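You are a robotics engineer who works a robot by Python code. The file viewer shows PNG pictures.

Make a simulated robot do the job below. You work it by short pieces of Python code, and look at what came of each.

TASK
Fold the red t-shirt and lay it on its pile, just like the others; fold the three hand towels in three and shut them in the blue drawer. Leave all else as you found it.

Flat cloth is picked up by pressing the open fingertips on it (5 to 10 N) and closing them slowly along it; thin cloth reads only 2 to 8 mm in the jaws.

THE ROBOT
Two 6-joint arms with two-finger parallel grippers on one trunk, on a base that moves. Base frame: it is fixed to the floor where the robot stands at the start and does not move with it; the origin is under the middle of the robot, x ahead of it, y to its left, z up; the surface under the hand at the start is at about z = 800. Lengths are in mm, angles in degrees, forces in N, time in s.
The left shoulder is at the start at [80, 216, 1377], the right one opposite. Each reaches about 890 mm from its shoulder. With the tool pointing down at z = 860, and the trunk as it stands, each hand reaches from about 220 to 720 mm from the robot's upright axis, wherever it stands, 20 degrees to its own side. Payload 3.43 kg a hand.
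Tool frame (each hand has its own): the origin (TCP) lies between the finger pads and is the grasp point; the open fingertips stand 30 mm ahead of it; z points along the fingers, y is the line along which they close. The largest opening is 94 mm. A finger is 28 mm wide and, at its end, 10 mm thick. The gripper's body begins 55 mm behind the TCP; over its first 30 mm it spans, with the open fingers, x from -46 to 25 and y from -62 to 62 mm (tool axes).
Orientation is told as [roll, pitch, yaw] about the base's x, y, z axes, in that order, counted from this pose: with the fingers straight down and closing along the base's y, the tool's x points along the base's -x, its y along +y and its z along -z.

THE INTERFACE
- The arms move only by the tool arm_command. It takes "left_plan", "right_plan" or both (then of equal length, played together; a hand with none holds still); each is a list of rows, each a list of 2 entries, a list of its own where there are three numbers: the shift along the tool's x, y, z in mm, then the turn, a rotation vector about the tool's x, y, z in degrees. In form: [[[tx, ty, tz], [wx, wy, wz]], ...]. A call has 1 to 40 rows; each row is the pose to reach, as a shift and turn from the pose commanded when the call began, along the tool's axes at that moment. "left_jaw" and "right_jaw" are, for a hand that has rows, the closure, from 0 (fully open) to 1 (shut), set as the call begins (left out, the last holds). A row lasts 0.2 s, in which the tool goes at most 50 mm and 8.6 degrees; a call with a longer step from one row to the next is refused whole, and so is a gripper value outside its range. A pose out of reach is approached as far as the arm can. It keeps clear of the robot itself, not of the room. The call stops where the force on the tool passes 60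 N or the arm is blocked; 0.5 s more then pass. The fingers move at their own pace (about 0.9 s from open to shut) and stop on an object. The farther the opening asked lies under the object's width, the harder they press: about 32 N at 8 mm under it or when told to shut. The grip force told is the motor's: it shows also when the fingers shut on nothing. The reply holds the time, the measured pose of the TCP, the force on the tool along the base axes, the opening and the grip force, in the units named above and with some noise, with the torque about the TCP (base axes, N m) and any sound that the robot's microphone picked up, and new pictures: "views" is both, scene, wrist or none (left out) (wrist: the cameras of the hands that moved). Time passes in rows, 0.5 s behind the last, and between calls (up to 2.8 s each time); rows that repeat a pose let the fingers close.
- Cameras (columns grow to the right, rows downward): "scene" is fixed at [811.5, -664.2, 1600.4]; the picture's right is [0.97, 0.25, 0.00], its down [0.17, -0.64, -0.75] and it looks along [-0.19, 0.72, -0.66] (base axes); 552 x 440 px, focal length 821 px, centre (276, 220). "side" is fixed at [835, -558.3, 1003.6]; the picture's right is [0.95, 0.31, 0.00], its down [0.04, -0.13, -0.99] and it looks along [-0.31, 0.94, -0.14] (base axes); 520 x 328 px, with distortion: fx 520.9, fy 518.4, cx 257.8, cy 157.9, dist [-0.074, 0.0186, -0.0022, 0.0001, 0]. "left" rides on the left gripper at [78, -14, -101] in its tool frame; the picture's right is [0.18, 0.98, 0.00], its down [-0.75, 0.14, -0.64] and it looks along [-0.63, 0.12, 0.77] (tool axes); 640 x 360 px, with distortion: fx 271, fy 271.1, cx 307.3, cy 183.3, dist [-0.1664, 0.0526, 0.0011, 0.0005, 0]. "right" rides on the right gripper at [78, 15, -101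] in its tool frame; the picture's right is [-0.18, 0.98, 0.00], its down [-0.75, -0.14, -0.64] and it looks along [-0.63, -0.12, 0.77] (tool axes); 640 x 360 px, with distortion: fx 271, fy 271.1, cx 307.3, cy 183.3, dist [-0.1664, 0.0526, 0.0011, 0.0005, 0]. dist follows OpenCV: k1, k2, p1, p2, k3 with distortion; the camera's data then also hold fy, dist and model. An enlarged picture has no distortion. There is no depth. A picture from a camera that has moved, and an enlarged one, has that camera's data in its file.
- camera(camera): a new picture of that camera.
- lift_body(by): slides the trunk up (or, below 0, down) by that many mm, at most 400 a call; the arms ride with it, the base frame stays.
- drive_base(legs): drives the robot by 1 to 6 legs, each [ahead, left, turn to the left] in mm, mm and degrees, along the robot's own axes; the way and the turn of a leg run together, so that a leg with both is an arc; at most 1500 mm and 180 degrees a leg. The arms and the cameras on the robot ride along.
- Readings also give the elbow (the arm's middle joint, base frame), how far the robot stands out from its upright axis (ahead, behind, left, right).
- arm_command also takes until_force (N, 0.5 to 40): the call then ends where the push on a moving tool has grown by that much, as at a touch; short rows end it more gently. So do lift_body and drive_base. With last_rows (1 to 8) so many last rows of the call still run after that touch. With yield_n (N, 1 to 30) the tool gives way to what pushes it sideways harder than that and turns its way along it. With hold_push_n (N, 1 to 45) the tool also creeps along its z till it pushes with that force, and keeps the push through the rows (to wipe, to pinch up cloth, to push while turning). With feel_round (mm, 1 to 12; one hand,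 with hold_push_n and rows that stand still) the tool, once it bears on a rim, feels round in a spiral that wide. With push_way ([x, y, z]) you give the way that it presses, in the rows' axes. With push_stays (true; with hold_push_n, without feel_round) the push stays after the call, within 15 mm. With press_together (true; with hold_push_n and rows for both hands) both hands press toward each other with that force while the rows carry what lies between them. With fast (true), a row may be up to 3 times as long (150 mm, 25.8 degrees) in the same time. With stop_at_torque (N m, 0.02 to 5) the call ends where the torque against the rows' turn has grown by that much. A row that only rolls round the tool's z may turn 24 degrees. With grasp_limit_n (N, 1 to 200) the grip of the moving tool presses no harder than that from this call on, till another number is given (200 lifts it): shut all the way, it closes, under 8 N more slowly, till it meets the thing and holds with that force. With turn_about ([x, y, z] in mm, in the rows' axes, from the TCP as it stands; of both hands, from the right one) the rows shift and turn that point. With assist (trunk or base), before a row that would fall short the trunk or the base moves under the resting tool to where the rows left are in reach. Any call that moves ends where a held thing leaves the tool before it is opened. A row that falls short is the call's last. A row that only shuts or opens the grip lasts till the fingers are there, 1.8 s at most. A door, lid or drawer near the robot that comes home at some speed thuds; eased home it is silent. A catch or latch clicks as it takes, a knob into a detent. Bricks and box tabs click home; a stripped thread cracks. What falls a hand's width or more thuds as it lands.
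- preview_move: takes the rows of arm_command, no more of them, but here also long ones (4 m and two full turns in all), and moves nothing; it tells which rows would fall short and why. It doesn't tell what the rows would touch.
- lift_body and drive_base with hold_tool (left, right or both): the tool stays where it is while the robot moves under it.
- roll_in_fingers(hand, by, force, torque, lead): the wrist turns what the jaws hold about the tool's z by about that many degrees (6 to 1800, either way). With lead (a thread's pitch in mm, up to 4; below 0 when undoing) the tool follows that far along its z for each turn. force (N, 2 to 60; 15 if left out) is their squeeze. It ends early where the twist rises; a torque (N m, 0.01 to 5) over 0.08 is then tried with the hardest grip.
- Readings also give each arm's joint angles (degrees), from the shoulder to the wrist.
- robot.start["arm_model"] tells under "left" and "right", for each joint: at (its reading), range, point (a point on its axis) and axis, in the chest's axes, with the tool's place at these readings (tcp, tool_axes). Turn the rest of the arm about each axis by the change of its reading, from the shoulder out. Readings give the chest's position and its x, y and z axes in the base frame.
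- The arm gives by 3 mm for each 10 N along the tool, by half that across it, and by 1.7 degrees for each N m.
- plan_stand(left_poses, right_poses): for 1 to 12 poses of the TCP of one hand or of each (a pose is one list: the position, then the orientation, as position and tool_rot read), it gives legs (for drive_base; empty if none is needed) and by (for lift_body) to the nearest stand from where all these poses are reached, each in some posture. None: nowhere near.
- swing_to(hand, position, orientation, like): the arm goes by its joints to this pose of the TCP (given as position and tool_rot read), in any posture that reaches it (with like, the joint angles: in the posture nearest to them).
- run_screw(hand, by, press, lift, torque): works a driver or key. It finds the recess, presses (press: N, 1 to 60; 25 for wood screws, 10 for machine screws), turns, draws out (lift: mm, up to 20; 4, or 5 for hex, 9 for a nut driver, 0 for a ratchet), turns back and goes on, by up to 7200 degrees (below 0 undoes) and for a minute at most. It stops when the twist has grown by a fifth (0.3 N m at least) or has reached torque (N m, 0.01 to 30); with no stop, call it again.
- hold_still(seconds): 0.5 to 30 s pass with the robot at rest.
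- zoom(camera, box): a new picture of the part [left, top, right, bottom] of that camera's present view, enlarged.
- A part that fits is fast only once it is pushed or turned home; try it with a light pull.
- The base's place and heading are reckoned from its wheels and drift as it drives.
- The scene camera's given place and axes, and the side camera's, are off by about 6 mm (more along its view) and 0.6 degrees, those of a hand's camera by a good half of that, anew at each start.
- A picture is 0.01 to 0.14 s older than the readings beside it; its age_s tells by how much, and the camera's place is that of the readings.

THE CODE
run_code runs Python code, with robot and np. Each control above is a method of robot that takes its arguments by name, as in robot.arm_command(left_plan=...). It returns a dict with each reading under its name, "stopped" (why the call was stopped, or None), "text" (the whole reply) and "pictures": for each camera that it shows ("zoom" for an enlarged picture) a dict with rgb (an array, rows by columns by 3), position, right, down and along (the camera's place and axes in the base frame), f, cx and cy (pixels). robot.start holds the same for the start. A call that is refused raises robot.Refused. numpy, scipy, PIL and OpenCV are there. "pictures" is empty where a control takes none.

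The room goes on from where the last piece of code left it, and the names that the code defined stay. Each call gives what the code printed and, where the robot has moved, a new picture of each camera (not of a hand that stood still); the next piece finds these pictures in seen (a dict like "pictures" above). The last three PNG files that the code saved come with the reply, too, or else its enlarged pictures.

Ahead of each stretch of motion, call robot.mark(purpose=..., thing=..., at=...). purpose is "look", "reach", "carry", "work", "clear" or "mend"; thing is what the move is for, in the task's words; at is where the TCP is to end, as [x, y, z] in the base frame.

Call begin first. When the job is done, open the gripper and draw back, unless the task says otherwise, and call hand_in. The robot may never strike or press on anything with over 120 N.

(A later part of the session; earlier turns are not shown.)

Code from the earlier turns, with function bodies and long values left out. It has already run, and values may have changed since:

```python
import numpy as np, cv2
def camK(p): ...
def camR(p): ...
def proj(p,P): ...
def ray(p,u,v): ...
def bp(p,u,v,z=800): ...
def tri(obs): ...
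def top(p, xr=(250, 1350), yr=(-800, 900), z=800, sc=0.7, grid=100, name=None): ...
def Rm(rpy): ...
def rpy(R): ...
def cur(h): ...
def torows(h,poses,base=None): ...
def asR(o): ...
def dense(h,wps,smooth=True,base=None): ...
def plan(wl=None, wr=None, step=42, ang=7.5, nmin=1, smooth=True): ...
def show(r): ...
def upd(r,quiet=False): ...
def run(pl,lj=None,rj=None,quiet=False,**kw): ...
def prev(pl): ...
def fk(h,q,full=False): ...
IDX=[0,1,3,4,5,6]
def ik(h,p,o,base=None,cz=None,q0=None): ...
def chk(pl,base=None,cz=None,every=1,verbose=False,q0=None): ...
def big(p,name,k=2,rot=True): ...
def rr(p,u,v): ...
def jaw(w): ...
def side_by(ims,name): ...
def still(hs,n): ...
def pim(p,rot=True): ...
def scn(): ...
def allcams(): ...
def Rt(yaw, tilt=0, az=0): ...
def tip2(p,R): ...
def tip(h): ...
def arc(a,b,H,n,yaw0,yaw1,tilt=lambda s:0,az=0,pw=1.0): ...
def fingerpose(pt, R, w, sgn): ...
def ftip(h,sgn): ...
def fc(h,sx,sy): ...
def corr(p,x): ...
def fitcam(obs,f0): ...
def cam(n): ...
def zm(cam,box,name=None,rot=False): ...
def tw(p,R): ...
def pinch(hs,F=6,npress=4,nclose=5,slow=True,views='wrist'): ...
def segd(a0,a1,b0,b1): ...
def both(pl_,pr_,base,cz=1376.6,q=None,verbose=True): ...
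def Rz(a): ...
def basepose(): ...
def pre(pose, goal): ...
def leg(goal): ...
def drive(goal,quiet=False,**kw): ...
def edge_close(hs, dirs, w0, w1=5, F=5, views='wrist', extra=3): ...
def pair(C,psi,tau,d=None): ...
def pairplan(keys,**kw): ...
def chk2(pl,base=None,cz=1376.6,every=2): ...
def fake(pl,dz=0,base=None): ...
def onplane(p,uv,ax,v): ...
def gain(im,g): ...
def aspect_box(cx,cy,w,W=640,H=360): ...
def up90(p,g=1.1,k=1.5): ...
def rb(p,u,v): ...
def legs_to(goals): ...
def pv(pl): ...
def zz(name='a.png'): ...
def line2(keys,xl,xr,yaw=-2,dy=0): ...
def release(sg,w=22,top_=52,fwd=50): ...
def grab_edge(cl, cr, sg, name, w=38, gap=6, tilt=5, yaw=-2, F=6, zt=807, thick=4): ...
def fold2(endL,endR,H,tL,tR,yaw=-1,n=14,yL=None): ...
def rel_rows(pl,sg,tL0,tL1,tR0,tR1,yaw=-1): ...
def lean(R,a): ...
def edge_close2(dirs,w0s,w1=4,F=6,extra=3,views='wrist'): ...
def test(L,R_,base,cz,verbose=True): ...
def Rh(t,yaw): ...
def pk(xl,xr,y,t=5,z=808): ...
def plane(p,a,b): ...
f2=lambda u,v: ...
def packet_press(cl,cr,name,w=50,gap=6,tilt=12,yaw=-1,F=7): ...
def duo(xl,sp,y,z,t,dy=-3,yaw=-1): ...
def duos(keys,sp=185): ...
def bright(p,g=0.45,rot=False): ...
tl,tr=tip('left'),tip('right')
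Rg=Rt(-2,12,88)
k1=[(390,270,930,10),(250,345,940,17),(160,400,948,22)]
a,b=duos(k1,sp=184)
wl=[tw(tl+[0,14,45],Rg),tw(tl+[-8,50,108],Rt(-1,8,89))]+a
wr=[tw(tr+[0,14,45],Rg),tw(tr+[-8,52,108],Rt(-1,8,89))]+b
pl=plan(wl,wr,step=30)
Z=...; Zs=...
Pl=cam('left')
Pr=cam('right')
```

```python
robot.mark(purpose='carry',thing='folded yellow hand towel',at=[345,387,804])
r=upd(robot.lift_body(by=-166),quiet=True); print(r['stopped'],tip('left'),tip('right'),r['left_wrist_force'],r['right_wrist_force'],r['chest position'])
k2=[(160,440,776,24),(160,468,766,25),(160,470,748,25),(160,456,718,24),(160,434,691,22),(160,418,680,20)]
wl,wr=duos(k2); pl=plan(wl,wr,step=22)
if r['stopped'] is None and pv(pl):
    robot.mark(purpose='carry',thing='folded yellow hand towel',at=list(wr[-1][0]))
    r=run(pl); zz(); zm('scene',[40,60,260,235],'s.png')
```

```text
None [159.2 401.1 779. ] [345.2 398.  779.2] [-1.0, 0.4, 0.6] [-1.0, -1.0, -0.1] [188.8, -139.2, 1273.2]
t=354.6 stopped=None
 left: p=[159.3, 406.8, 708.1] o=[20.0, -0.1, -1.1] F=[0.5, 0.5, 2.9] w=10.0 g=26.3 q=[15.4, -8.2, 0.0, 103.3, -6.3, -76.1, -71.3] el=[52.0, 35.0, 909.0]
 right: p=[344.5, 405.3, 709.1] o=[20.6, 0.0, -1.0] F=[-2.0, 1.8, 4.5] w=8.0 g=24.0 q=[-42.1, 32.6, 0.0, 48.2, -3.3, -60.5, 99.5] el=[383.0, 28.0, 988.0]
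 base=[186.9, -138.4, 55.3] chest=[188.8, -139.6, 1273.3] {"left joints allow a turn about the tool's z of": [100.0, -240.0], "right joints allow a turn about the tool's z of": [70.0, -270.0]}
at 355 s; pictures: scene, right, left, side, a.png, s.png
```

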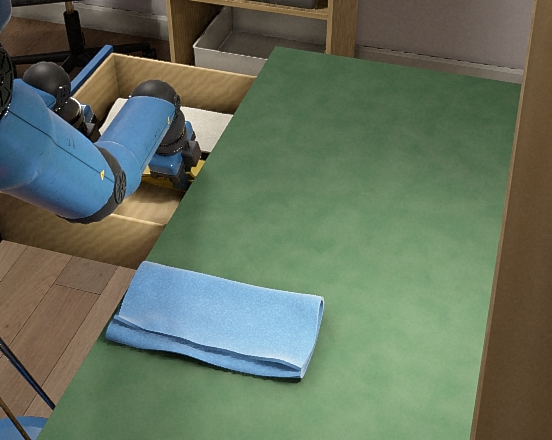

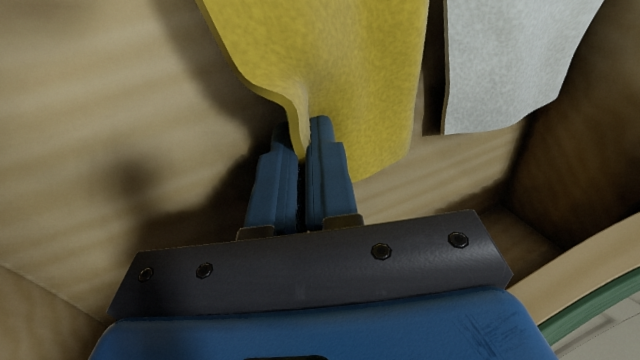

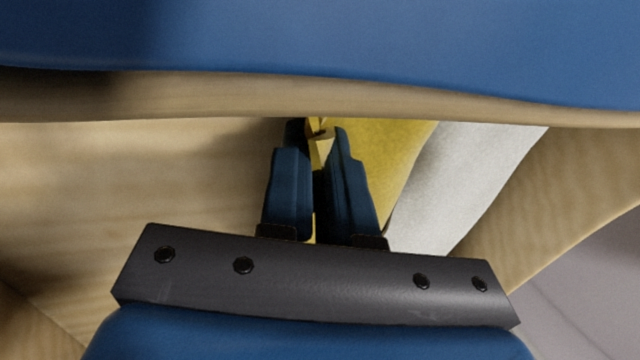

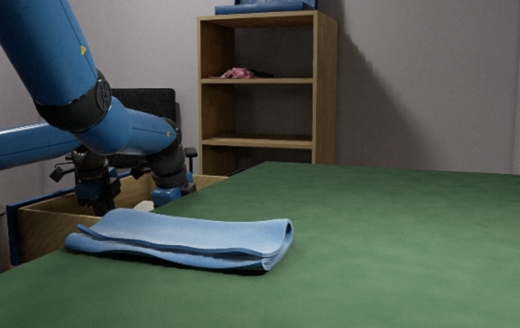

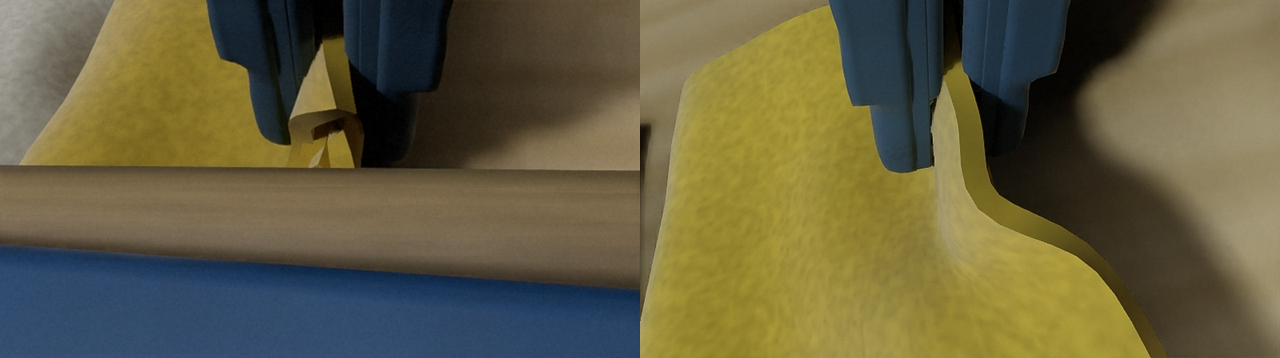

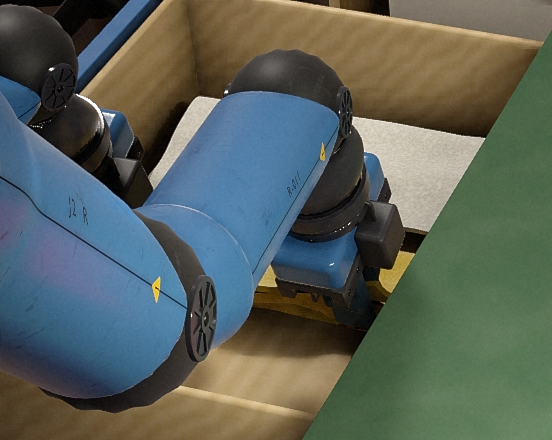

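```python
k3=[(160,416,681,20),(160,410,682,20),(160,399,685,18),(160,387,690,16),(160,376,702,14),(160,368,724,12),(160,362,750,12),(162,358,774,12)]
wl,wr=duos(k3); pl={'left':wl,'right':wr}
if pv(pl):
    robot.mark(purpose='clear',thing='folded yellow hand towel',at=list(wr[-1][0]))
    r=run(pl,lj=jaw(40),rj=jaw(40))
    C=allcams()
    a=top(C['left'],xr=(80,440),yr=(180,700),z=678,sc=1.6,grid=50); b=top(C['right'],xr=(80,440),yr=(180,700),z=678,sc=1.6,grid=50); side_by([a,b],'t.png')
    bright(zm('left',[270,0,470,112]),0.6,True).save('a.png')
```

```text
t=356.8 stopped=None
 left: p=[162.4, 351.8, 802.7] o=[11.7, 0.2, -1.1] F=[-0.3, -0.7, -0.2] w=40.1 g=0.0 q=[12.7, -9.7, 0.0, 123.4, -4.5, -102.8, -70.6] el=[48.0, 27.0, 910.0]
 right: p=[347.7, 348.9, 802.4] o=[11.6, -0.1, -0.9] F=[-0.5, 2.1, -0.6] w=40.0 g=0.1 q=[-42.1, 25.8, 0.0, 78.1, -1.8, -92.4, 98.0] el=[387.0, -7.0, 963.0]
 base=[186.9, -138.4, 55.3] chest=[188.9, -139.1, 1273.1] {"left joints allow a turn about the tool's z of": [100.0, -240.0], "right joints allow a turn about the tool's z of": [70.0, -270.0]}
at 357 s; pictures: scene, right, left, side, t.png, a.png
```

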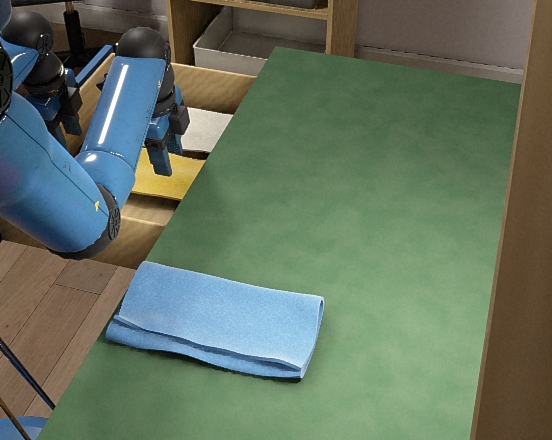

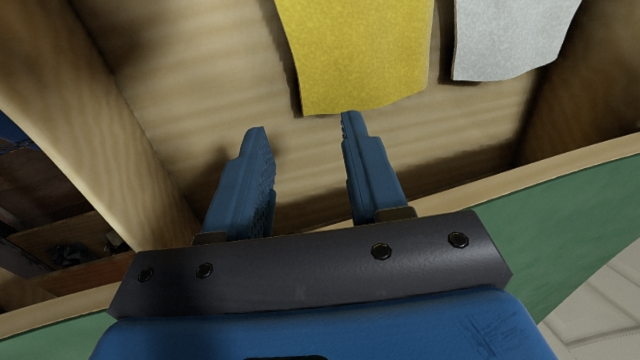

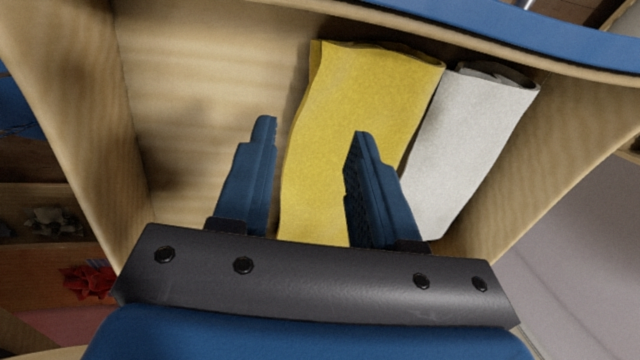

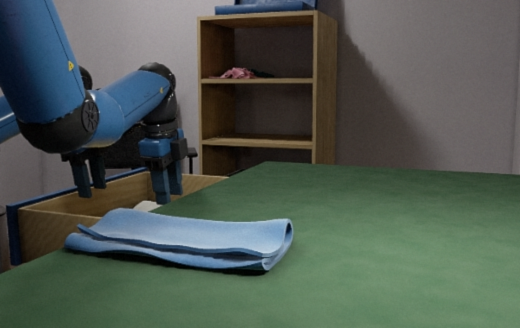

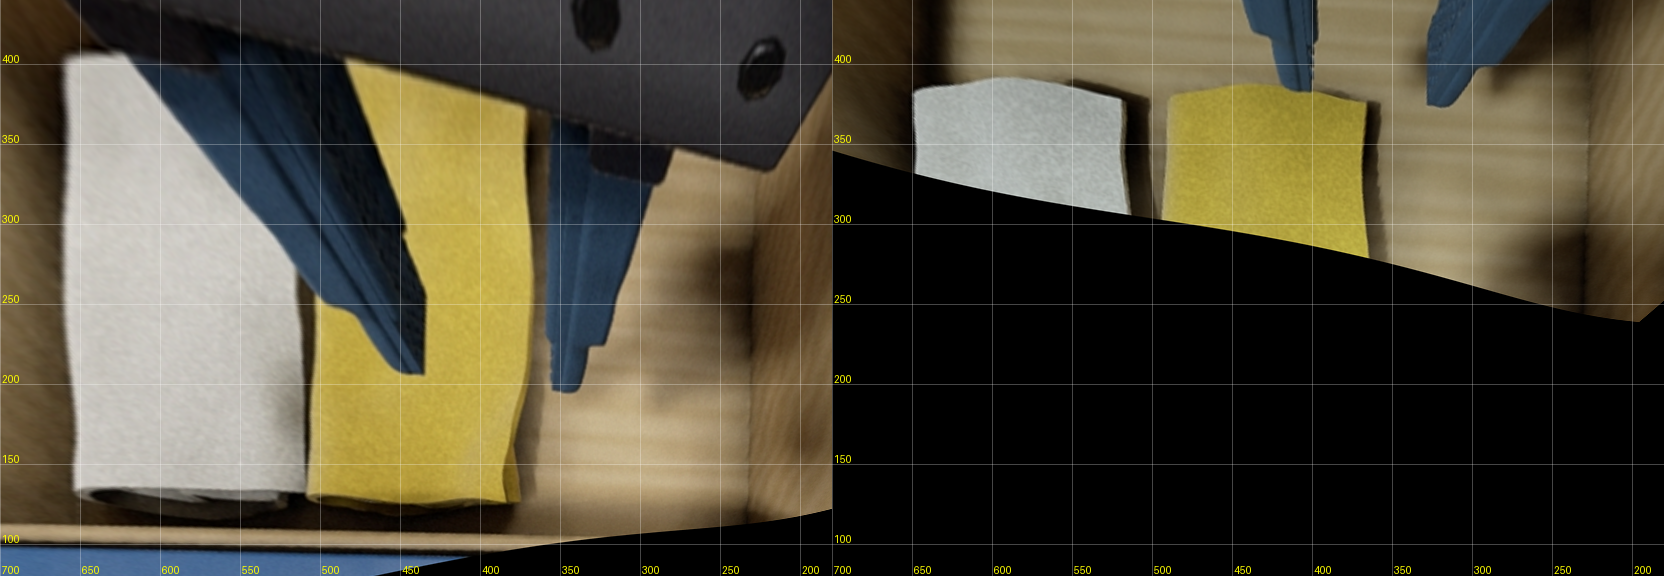

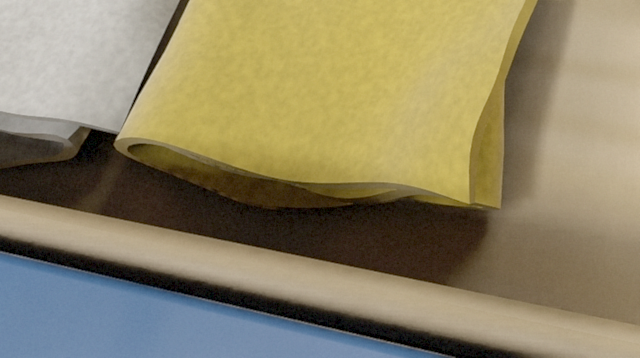

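```python
Rg=Rt(-1,13,89)
PL=[tw([300,120,925],Rg),tw([450,-33,868],Rg),tw([450,-33,808],Rg),tw([450,-12,809],Rg),tw([445,40,918],Rt(-1,8,89))]
PR=[tw([485,120,925],Rg),tw([636,-33,868],Rg),tw([636,-33,808],Rg),tw([636,-12,809],Rg),tw([631,40,918],Rt(-1,8,89))]
k2=[(160,270,780,14),(160,332,766,18),(160,332,748,16),(160,315,716,8),(160,282,682,-4),(160,256,690,-8),(160,256,770,-4)]
for G in ([172,-290,55],[172,-240,55],[172,-200,55],[172,-200,48],[172,-160,55]):
    print(G,'pick',test(PL,PR,G,1440))
    for cz in (1273,1250):
        print('   place',cz,test(*duos(k2),G,cz,verbose=False))
```

```text
[172, -290, 55] pick True
   place 1273 False
   place 1250 False
    left hand would fall short: row 2, 3 (row 2: the arm would meet the robot's body; short by 30.0 mm and 0.0 degrees; the last pose is in reach with the trunk moved by 150.0 mm; with assist the robot looks for a place from which the rows are in reach)
[172, -240, 55] pick False
   place 1273 False
   place 1250 False
    left hand would fall short: row 2, 3, 4, 5 (row 2: the arm would meet the robot's body; short by 67.0 mm and 0.0 degrees; the last pose is in reach with the trunk moved by 150.0 mm; with assist the robot looks for a place from which the rows are in reach)
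[172, -200, 55] pick False
   place 1273 False
   place 1250 False
    left hand would fall short: row 2, 3, 4, 5 (row 2: the arm would meet the robot's body; short by 36.0 mm and 0.0 degrees; the last pose is in reach with the trunk moved by 150.0 mm; with assist the robot looks for a place from which the rows are in reach)
[172, -200, 48] pick False
   place 1273 False
   place 1250 False
    left hand would fall short: row 2, 3, 4, 5 (row 2: the arm would meet the robot's body; short by 125.0 mm and 0.0 degrees; no clear posture reaches the last pose from here; it does with the base -71.0 mm ahead and -71.0 to the left and the trunk moved by 150.0
[172, -160, 55] pick False
   place 1273 False
   place 1250 False
at 357 s; pictures: scene, side
```

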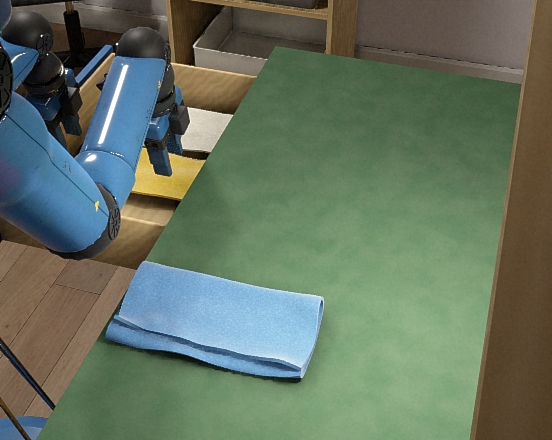

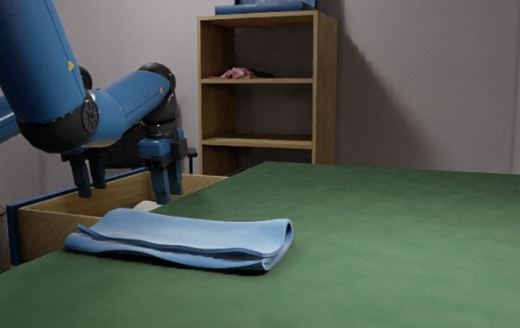

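```python
for G,cz in (([172,-160,55],1290),([172,-180,55],1290),([172,-200,55],1280),([172,-220,55],1280)):
    print(G,cz,test(*duos(k2),G,cz))
    q=([0,10,0,80,0,-90,-70],[-30,20,0,70,0,-90,90])
    for l,r_ in zip(*duos(k2)):
        q,el,er,d=both(l,r_,G,cz,q,verbose=False); print('     ',l[0].round(),round(el),round(er),np.round(q[0][IDX]),np.round(q[1][IDX]))
```

```text
[172, -160, 55] 1290 True
      [160. 263. 809.] 0 0 [  2. -21. 130.  -7. -97. -60.] [-42.  13.  95.  -2. -94.  97.]
      [160. 323. 795.] 0 0 [  8. -15. 122.  -8. -91. -65.] [-41.  20.  81.  -2. -84.  97.]
      [160. 324. 777.] 0 0 [  9. -14. 118.  -7. -90. -66.] [-41.  21.  77.  -2. -82.  97.]
      [160. 311. 746.] 0 0 [ 10. -12. 112.  -3. -93. -66.] [-41.  24.  68.  -1. -84.  97.]
      [160. 284. 712.] 0 0 [ 11. -10. 105.   2. -98. -67.] [-40.  28.  55.   0. -87.  96.]
      [160. 260. 720.] 0 0 [  10.  -11.  107.    3. -103.  -66.] [-41.  26.  60.   1. -94.  97.]
      [160. 258. 800.] 0 0 [   9.  -12.  123.    2. -114.  -64.] [ -41.   22.   80.    0. -107.   97.]
[172, -180, 55] 1290 True
      [160. 263. 809.] 0 0 [  5. -18. 128.  -7. -98. -63.] [-41.  16.  90.  -2. -93.  97.]
      [160. 323. 795.] 0 0 [ 10. -12. 119.  -7. -91. -67.] [-41.  23.  76.  -2. -82.  97.]
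      [160. 324. 777.] 0 0 [ 10. -11. 116.  -6. -90. -67.] [-41.  25.  71.  -2. -80.  97.]
      [160. 311. 746.] 0 0 [ 12.  -9. 110.  -3. -93. -68.] [-41.  28.  62.  -1. -82.  97.]
      [160. 284. 712.] 0 0 [ 13.  -7. 102.   1. -99. -68.] [-40.  33.  47.   0. -84.  96.]
      [160. 260. 720.] 0 0 [  12.   -8.  104.    3. -103.  -67.] [-40.  30.  53.   1. -91.  96.]
      [160. 258. 800.] 0 0 [  11.   -9.  120.    2. -114.  -66.] [ -41.   26.   75.    0. -105.   97.]
    left hand would fall short: row 7 (row 7: joint 5 at its end (1 is at the shoulder); short by 6.0 mm and 0.0 degrees; the last pose is in reach with the trunk moved by 50.0 mm; with assist the robot looks for a place from which the rows are in reach)
[172, -200, 55] 1280 False
      [160. 263. 809.] 0 0 [   7.  -14.  127.   -6. -100.  -65.] [-41.  20.  87.  -2. -93.  97.]
      [160. 323. 795.] 0 0 [ 11.  -8. 118.  -7. -93. -69.] [-41.  27.  72.  -2. -81.  97.]
      [160. 324. 777.] 0 0 [ 12.  -8. 115.  -6. -92. -69.] [-41.  29.  67.  -2. -80.  97.]
      [160. 311. 746.] 0 0 [ 13.  -6. 109.  -3. -95. -69.] [-40.  32.  57.  -1. -81.  96.]
      [160. 284. 712.] 0 0 [  14.   -4.  101.    1. -100.  -70.] [-40.  38.  40.   0. -82.  96.]
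      [160. 260. 720.] 0 0 [  13.   -5.  103.    3. -105.  -69.] [-40.  35.  47.   1. -90.  96.]
      [160. 258. 800.] 5 0 [  12.   -6.  118.    2. -115.  -68.] [ -40.   30.   71.    0. -104.   96.]
    left hand would fall short: row 7 (row 7: joint 5 at its end (1 is at the shoulder); short by 6.0 mm and 0.0 degrees; the last pose is in reach with the trunk moved by 50.0 mm; with assist the robot looks for a place from which the rows are in reach)
[172, -220, 55] 1280 False
      [160. 263. 809.] 0 0 [   9.  -11.  124.   -6. -100.  -67.] [-41.  23.  82.  -2. -91.  97.]
      [160. 323. 795.] 0 0 [ 13.  -5. 115.  -6. -93. -70.] [-40.  31.  66.  -2. -79.  96.]
      [160. 324. 777.] 0 0 [ 13.  -5. 112.  -6. -92. -70.] [-40.  33.  60.  -2. -77.  96.]
      [160. 311. 746.] 0 0 [ 14.  -3. 106.  -3. -95. -71.] [-40.  37.  48.  -1. -77.  96.]
      [160. 284. 712.] 0 0 [  15.   -1.   98.    1. -100.  -71.] [-40.  47.  23.   0. -74.  96.]
      [160. 260. 720.] 0 0 [  15.   -2.  100.    3. -105.  -70.] [-40.  41.  36.   1. -85.  96.]
      [160. 258. 800.] 5 0 [  14.   -3.  115.    2. -115.  -69.] [ -40.   33.   64.    0. -102.   96.]
at 357 s; pictures: scene, side
```

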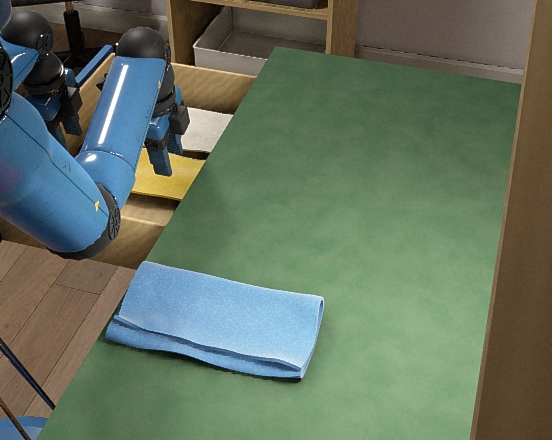

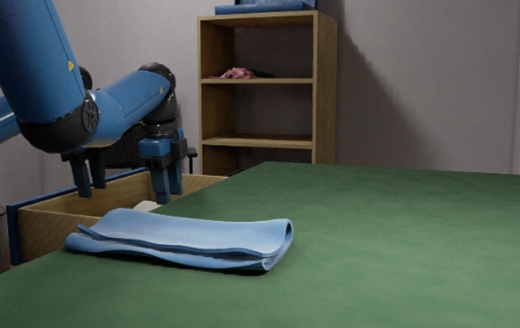

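```python
G=[172,-290,55]
wl=[tw([310,110,925],Rt(-1,12,89)),tw([450,-33,868],Rg)]
wr=[tw([495,106,925],Rt(-1,12,89)),tw([636,-36,868],Rg)]
robot.mark(purpose='reach',thing='folded blue hand towel',at=list(wr[-1][0]))
r=upd(robot.lift_body(by=166),quiet=True); r=drive(G,quiet=True); print(r['stopped'],basepose(),tip('left'),tip('right'))
pl=plan(wl,wr,step=44)
if pv(pl):
    r=run(pl,lj=jaw(54),rj=jaw(54))
    C=allcams()
    a=top(C['left'],xr=(380,720),yr=(-130,130),z=810,sc=2.4,grid=20)
    b=top(C['right'],xr=(380,720),yr=(-130,130),z=810,sc=2.4,grid=20)
    side_by([a,b],'t.png'); zm('scene',[60,60,280,235],'s.png')
```

```text
None [ 172.  -294.7   55.1] [148.2 209.3 937.2] [333.7 205.5 936.9]
t=363.7 stopped=None
 left: p=[448.7, -42.2, 898.1] o=[13.1, -0.2, -0.9] F=[-0.6, -1.6, 0.8] w=54.1 g=0.2 q=[-53.2, 8.0, 0.0, 90.9, -13.2, -97.9, -4.7] el=[129.0, -100.0, 1086.0]
 right: p=[634.9, -45.9, 898.2] o=[13.3, 0.0, -0.9] F=[-1.0, 0.5, -0.7] w=54.1 g=0.0 q=[8.2, -1.0, 0.0, 101.5, 8.9, -90.5, 48.7] el=[417.0, -327.0, 1077.0]
 base=[172.0, -294.6, 55.1] chest=[172.3, -290.4, 1439.4] {"left joints allow a turn about the tool's z of": [160.0, -170.0], "right joints allow a turn about the tool's z of": [120.0, -220.0]}
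at 364 s; pictures: scene, right, left, side, t.png, s.png
```

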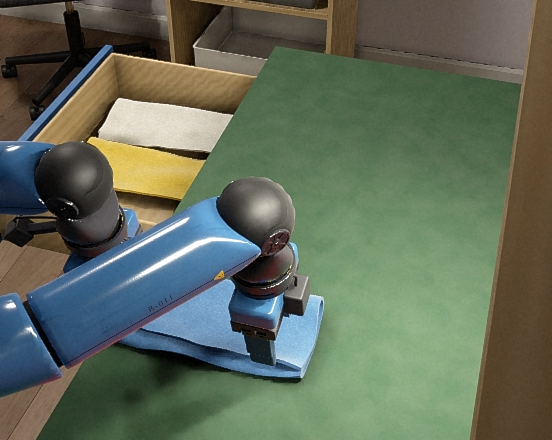

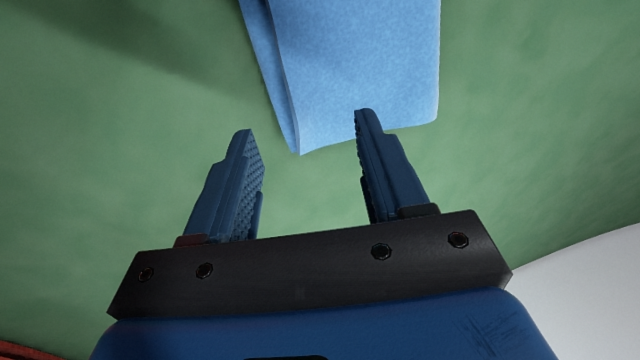

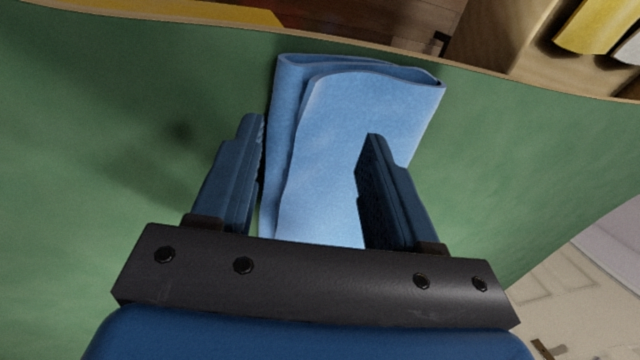

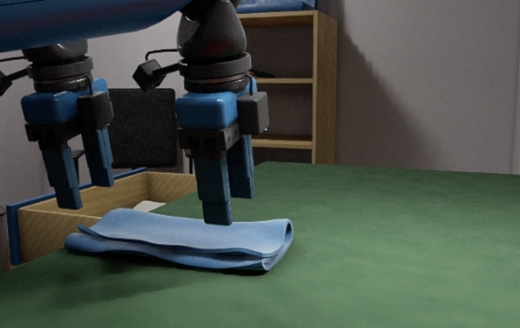

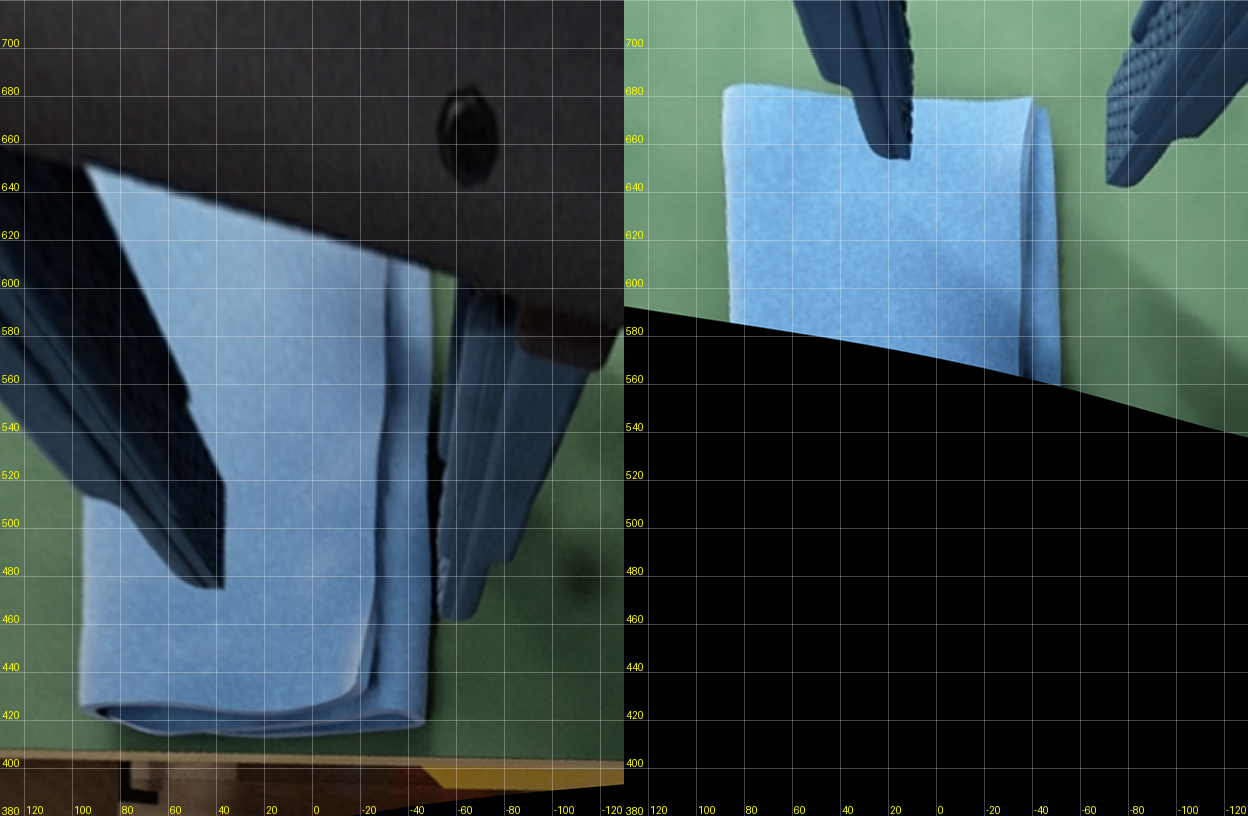

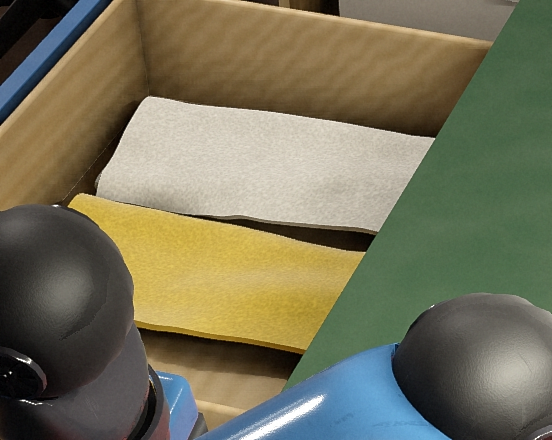

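```python
r=packet_press([452,-49],[638,-49.5],'folded blue hand towel',w=57,gap=5,tilt=12,yaw=0)
r=edge_close2({'left':cur('left')[1][:,1],'right':cur('right')[1][:,1]},{'left':57,'right':57},w1=11,F=6)
zz('b.png'); zm('side',[40,150,320,327],'s.png')
```

```text
t=366.3 stopped=None
 left: p=[452.3, -32.2, 837.4] o=[12.1, 0.0, -0.1] F=[0.6, 1.0, 6.5] w=56.8 g=0.0 q=[-51.3, 9.5, 0.0, 78.1, -12.0, -86.8, -3.4] el=[138.0, -96.0, 1088.0]
 right: p=[638.5, -32.0, 837.4] o=[11.9, -0.1, -0.1] F=[0.2, -1.1, 7.0] w=56.8 g=0.0 q=[6.6, 2.1, 0.0, 87.2, 7.9, -80.4, 47.9] el=[429.0, -311.0, 1079.0]
 base=[172.0, -294.6, 55.1] chest=[172.3, -291.8, 1439.5] {"left joints allow a turn about the tool's z of": [160.0, -170.0], "right joints allow a turn about the tool's z of": [120.0, -220.0]}
t=368.6 stopped=None
 left: p=[452.8, -7.9, 838.6] o=[12.4, 0.2, -0.2] F=[0.0, 0.0, 4.8] w=11.1 g=28.9 q=[-48.1, 10.0, 0.0, 77.6, -12.3, -86.3, -6.5] el=[141.0, -89.9, 1089.0]
 right: p=[638.9, -5.5, 839.1] o=[12.4, -0.2, 0.1] F=[-2.8, 3.8, 9.4] w=11.2 g=32.0 q=[4.2, 5.1, 0.0, 83.9, 7.8, -79.3, 50.1] el=[439.0, -295.0, 1082.0]
 base=[172.0, -294.6, 55.1] chest=[172.2, -291.2, 1439.5] {"left joints allow a turn about the tool's z of": [160.0, -170.0], "right joints allow a turn about the tool's z of": [120.0, -220.0]}
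at 369 s; pictures: scene, right, left, side, a.png, b.png, s.png
```

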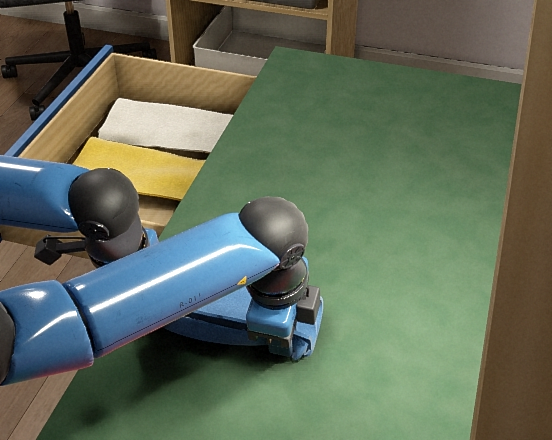

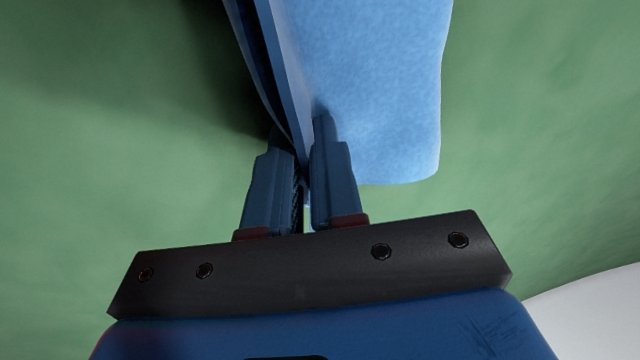

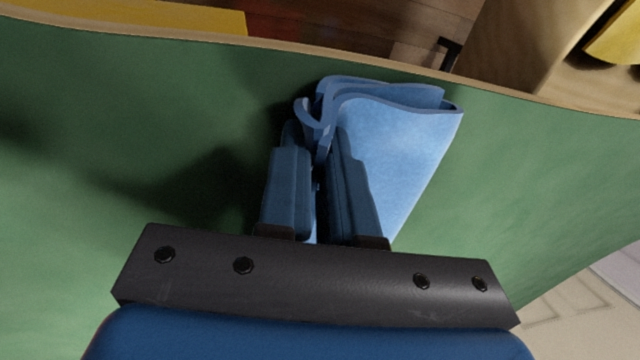

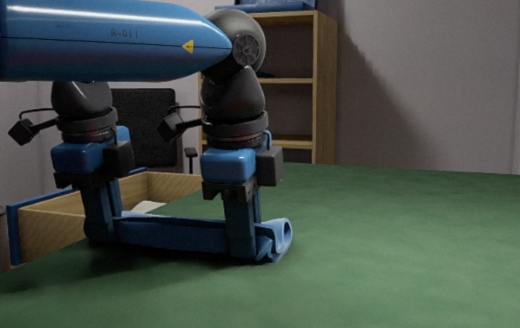

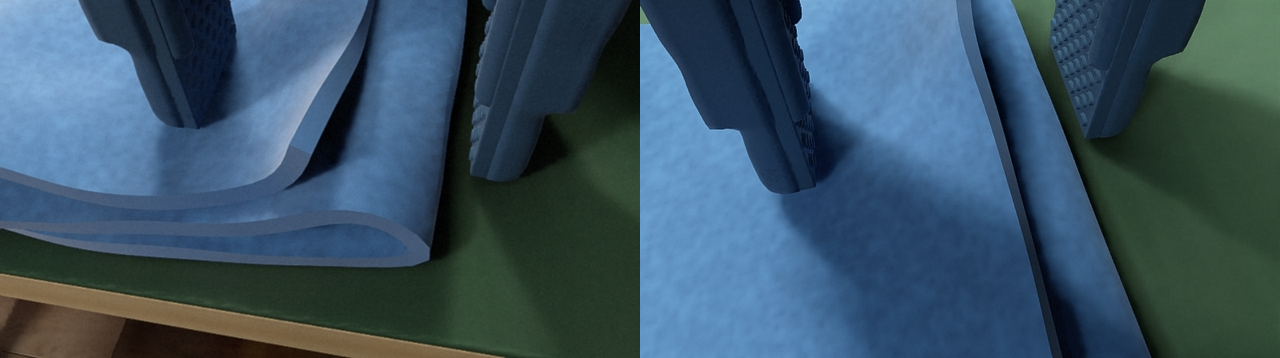

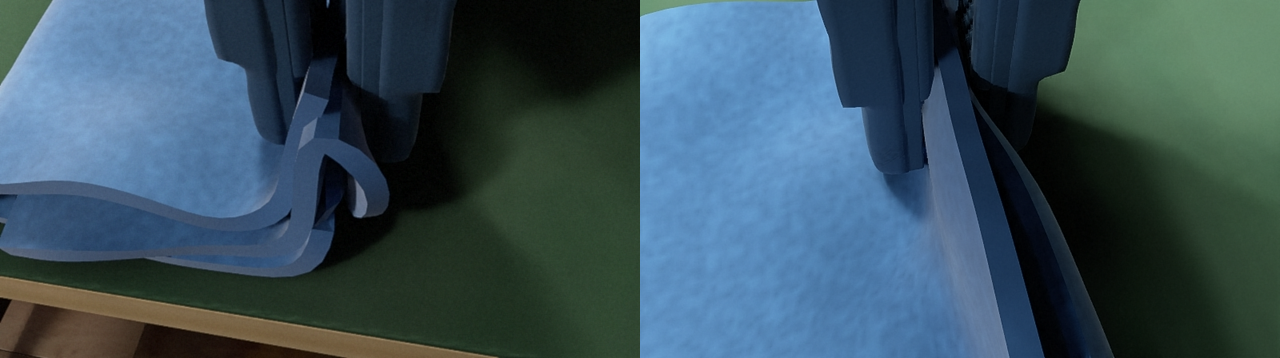

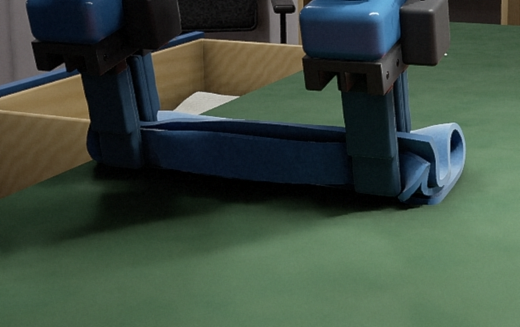

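```python
tl,tr=tip('left'),tip('right'); print(tl,tr)
Rg=Rt(0,12,90)
k1=[(330,95,928,10),(160,135,930,14)]
a,b=duos(k1,sp=186)
wl=[tw(tl+[0,14,45],Rg),tw(tl+[-8,48,108],Rt(0,8,90))]+a
wr=[tw(tr+[0,14,45],Rg),tw(tr+[-8,46,108],Rt(0,8,90))]+b
pl=plan(wl,wr,step=30)
if pv(pl):
    robot.mark(purpose='carry',thing='folded blue hand towel',at=[346,262,960])
    r=run(pl,quiet=True); print(r['stopped'],r['left_width'],r['right_width'])
    if r['stopped'] is None:
        r=drive([172,-162,55.1]); zz(); Z=zm('side',[20,70,220,196],'s.png'); Zs=zm('scene',[0,30,276,250],'b.png')
```

```text
[452.7  -1.5 809.3] [639.    0.9 809.8]
None 10.2 9.7
t=374.4 stopped=None
 left: p=[161.0, 260.9, 956.3] o=[13.5, 0.0, -0.9] F=[0.4, 0.9, 0.8] w=10.2 g=26.7 q=[2.0, -21.2, 0.0, 130.2, -7.2, -97.3, -59.8] el=[-9.0, -51.0, 1088.0]
 right: p=[347.6, 258.4, 954.5] o=[13.3, 0.3, -0.9] F=[0.2, 0.5, 0.7] w=9.7 g=31.7 q=[-41.5, 12.5, 0.0, 95.1, -1.5, -94.3, 97.4] el=[384.0, -102.0, 1094.0]
 base=[178.4, -158.4, 55.0] chest=[175.0, -156.8, 1439.4]
at 375 s; pictures: scene, right, left, side, a.png, s.png, b.png
```

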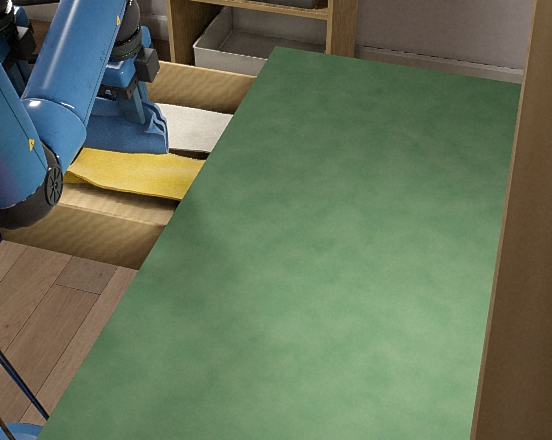

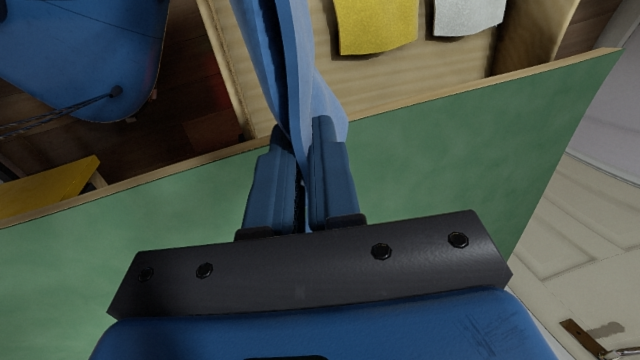

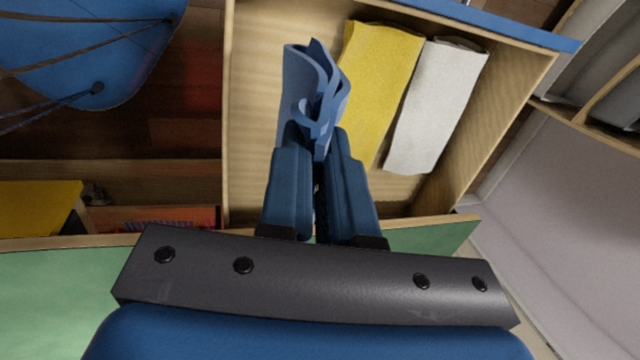

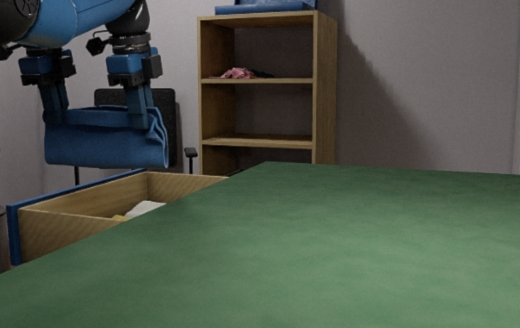

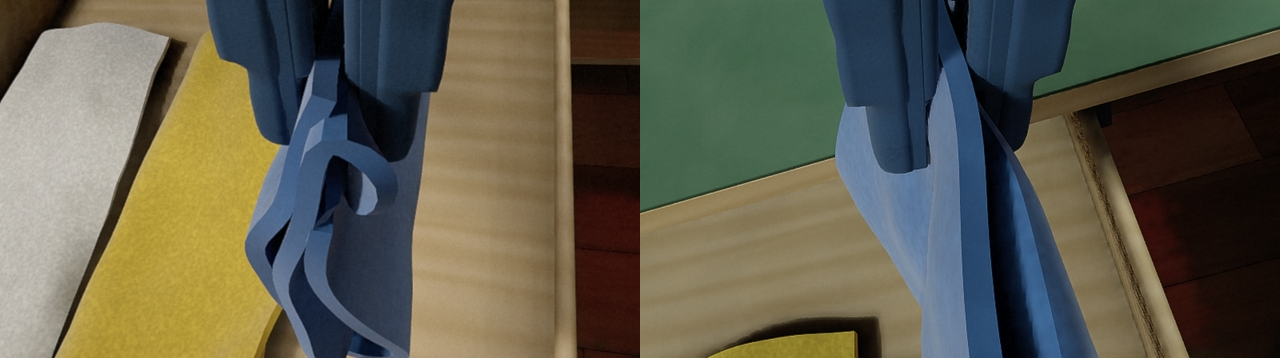

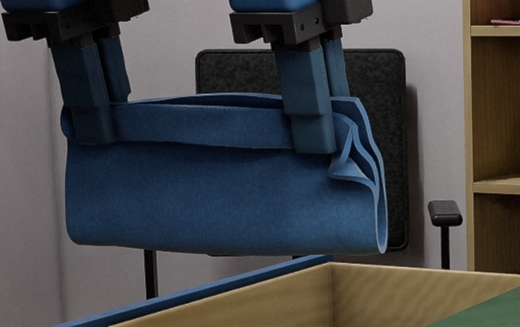

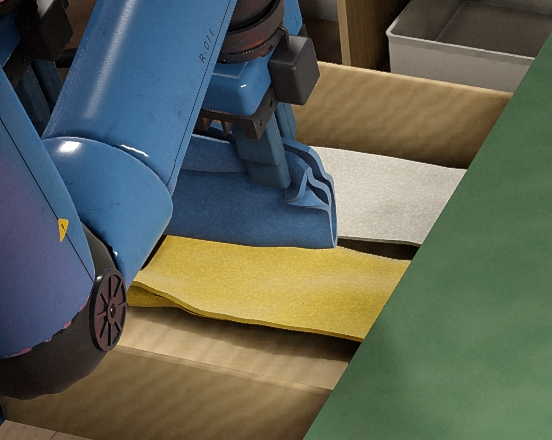

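```python
Pl=cam('left'); Pr=cam('right')
a=top(Pl,xr=(60,460),yr=(150,520),z=762,sc=1.6,grid=20); b=top(Pl,xr=(60,460),yr=(150,520),z=680,sc=1.6,grid=20); side_by([a,b],'t.png')
a=top(Pr,xr=(260,460),yr=(150,520),z=762,sc=1.6,grid=20); b=top(Pr,xr=(260,460),yr=(150,520),z=680,sc=1.6,grid=20); side_by([a,b],'u.png')
print(tri([(Z,380,254),(Zs,333,247)]),tip('left'),tip('right'))
for z in (838,850): print(z,[bp(Pl,*uv,z).round() for uv in ((285,45),(313,40),(348,82))])
```

```text
(array([385.9, 281.2, 848.2]), [0.9924961490182164, 0.9924961490182945]) [161.1 267.9 927.1] [347.6 265.3 925.3]
838 [array([131., 265., 838.]), array([125., 286., 838.]), array([155., 324., 838.])]
850 [array([128., 262., 850.]), array([122., 282., 850.]), array([151., 318., 850.])]
at 375 s; pictures: t.png, u.png
```

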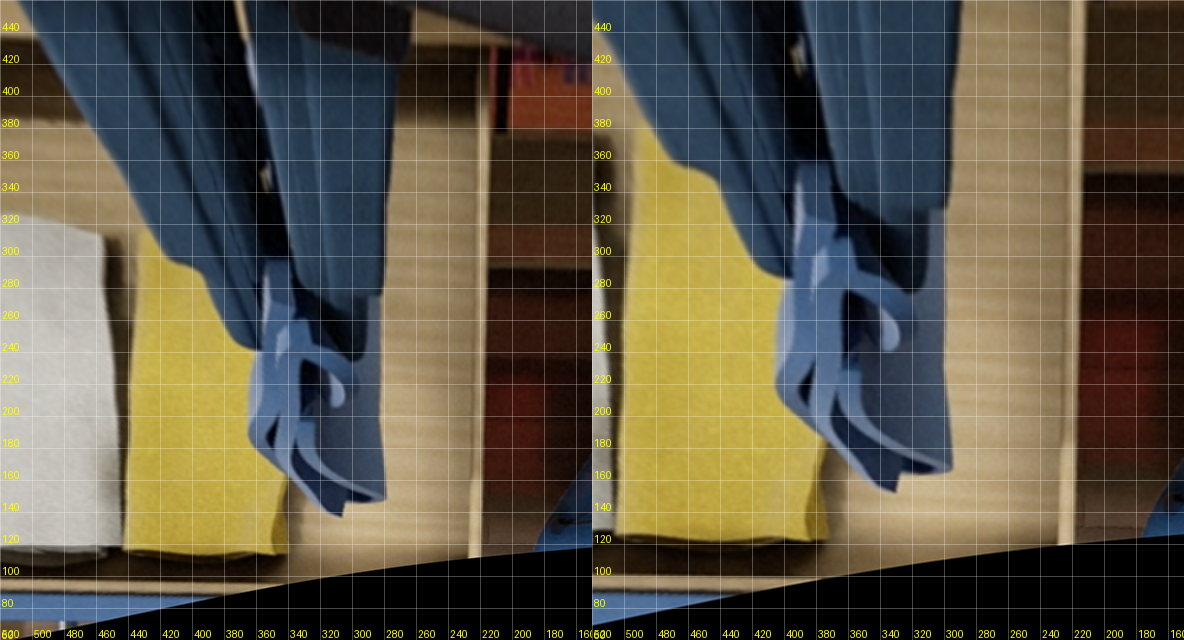

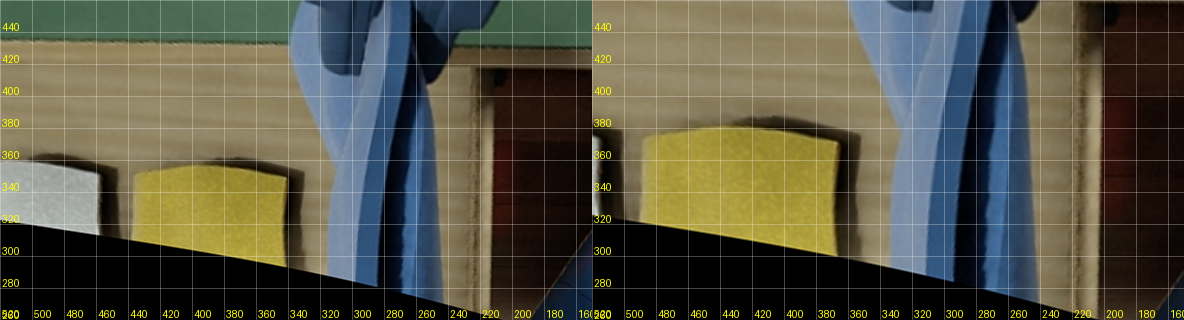

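```python
robot.mark(purpose='carry',thing='folded blue hand towel',at=[347,258,804])
r=upd(robot.lift_body(by=-150),quiet=True); print(r['stopped'],tip('left'),tip('right'),r['left_wrist_force'],r['right_wrist_force'],r['chest position'])
k2=[(158,305,772,15),(157,338,756,16),(157,341,738,15),(157,326,716,10),(157,304,698,4),(157,288,689,0)]
P=[duo(x,186,y,z,t,dy=-5) for x,y,z,t in k2]; wl,wr=[p[0] for p in P],[p[1] for p in P]; pl=plan(wl,wr,step=20)
if r['stopped'] is None and pv(pl):
    robot.mark(purpose='carry',thing='folded blue hand towel',at=list(wr[-1][0]))
    r=run(pl); zz(); zm('scene',[20,90,240,265],'s.png')
```

```text
None [161.4 266.3 778.7] [347.5 263.9 776.9] [0.0, -0.5, -0.1] [-2.0, 0.8, 3.6] [175.0, -159.1, 1289.7]
t=380.0 stopped=None
 left: p=[157.0, 288.0, 718.6] o=[0.2, -0.2, -0.9] F=[1.5, 0.9, 1.6] w=10.0 g=26.1 q=[11.2, -11.9, 0.0, 107.9, 0.1, -95.7, -67.2] el=[28.0, -6.0, 928.0]
 right: p=[343.1, 283.7, 717.4] o=[0.0, 0.0, -0.8] F=[-1.2, 1.2, 2.6] w=9.5 g=31.0 q=[-41.1, 25.3, 0.0, 61.4, 0.0, -86.6, 97.0] el=[377.0, -29.0, 978.0]
 base=[178.5, -158.7, 55.0] chest=[175.1, -159.2, 1289.7] {"left joints allow a turn about the tool's z of": [100.0, -240.0], "right joints allow a turn about the tool's z of": [70.0, -270.0]}
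at 380 s; pictures: scene, right, left, side, a.png, s.png
```

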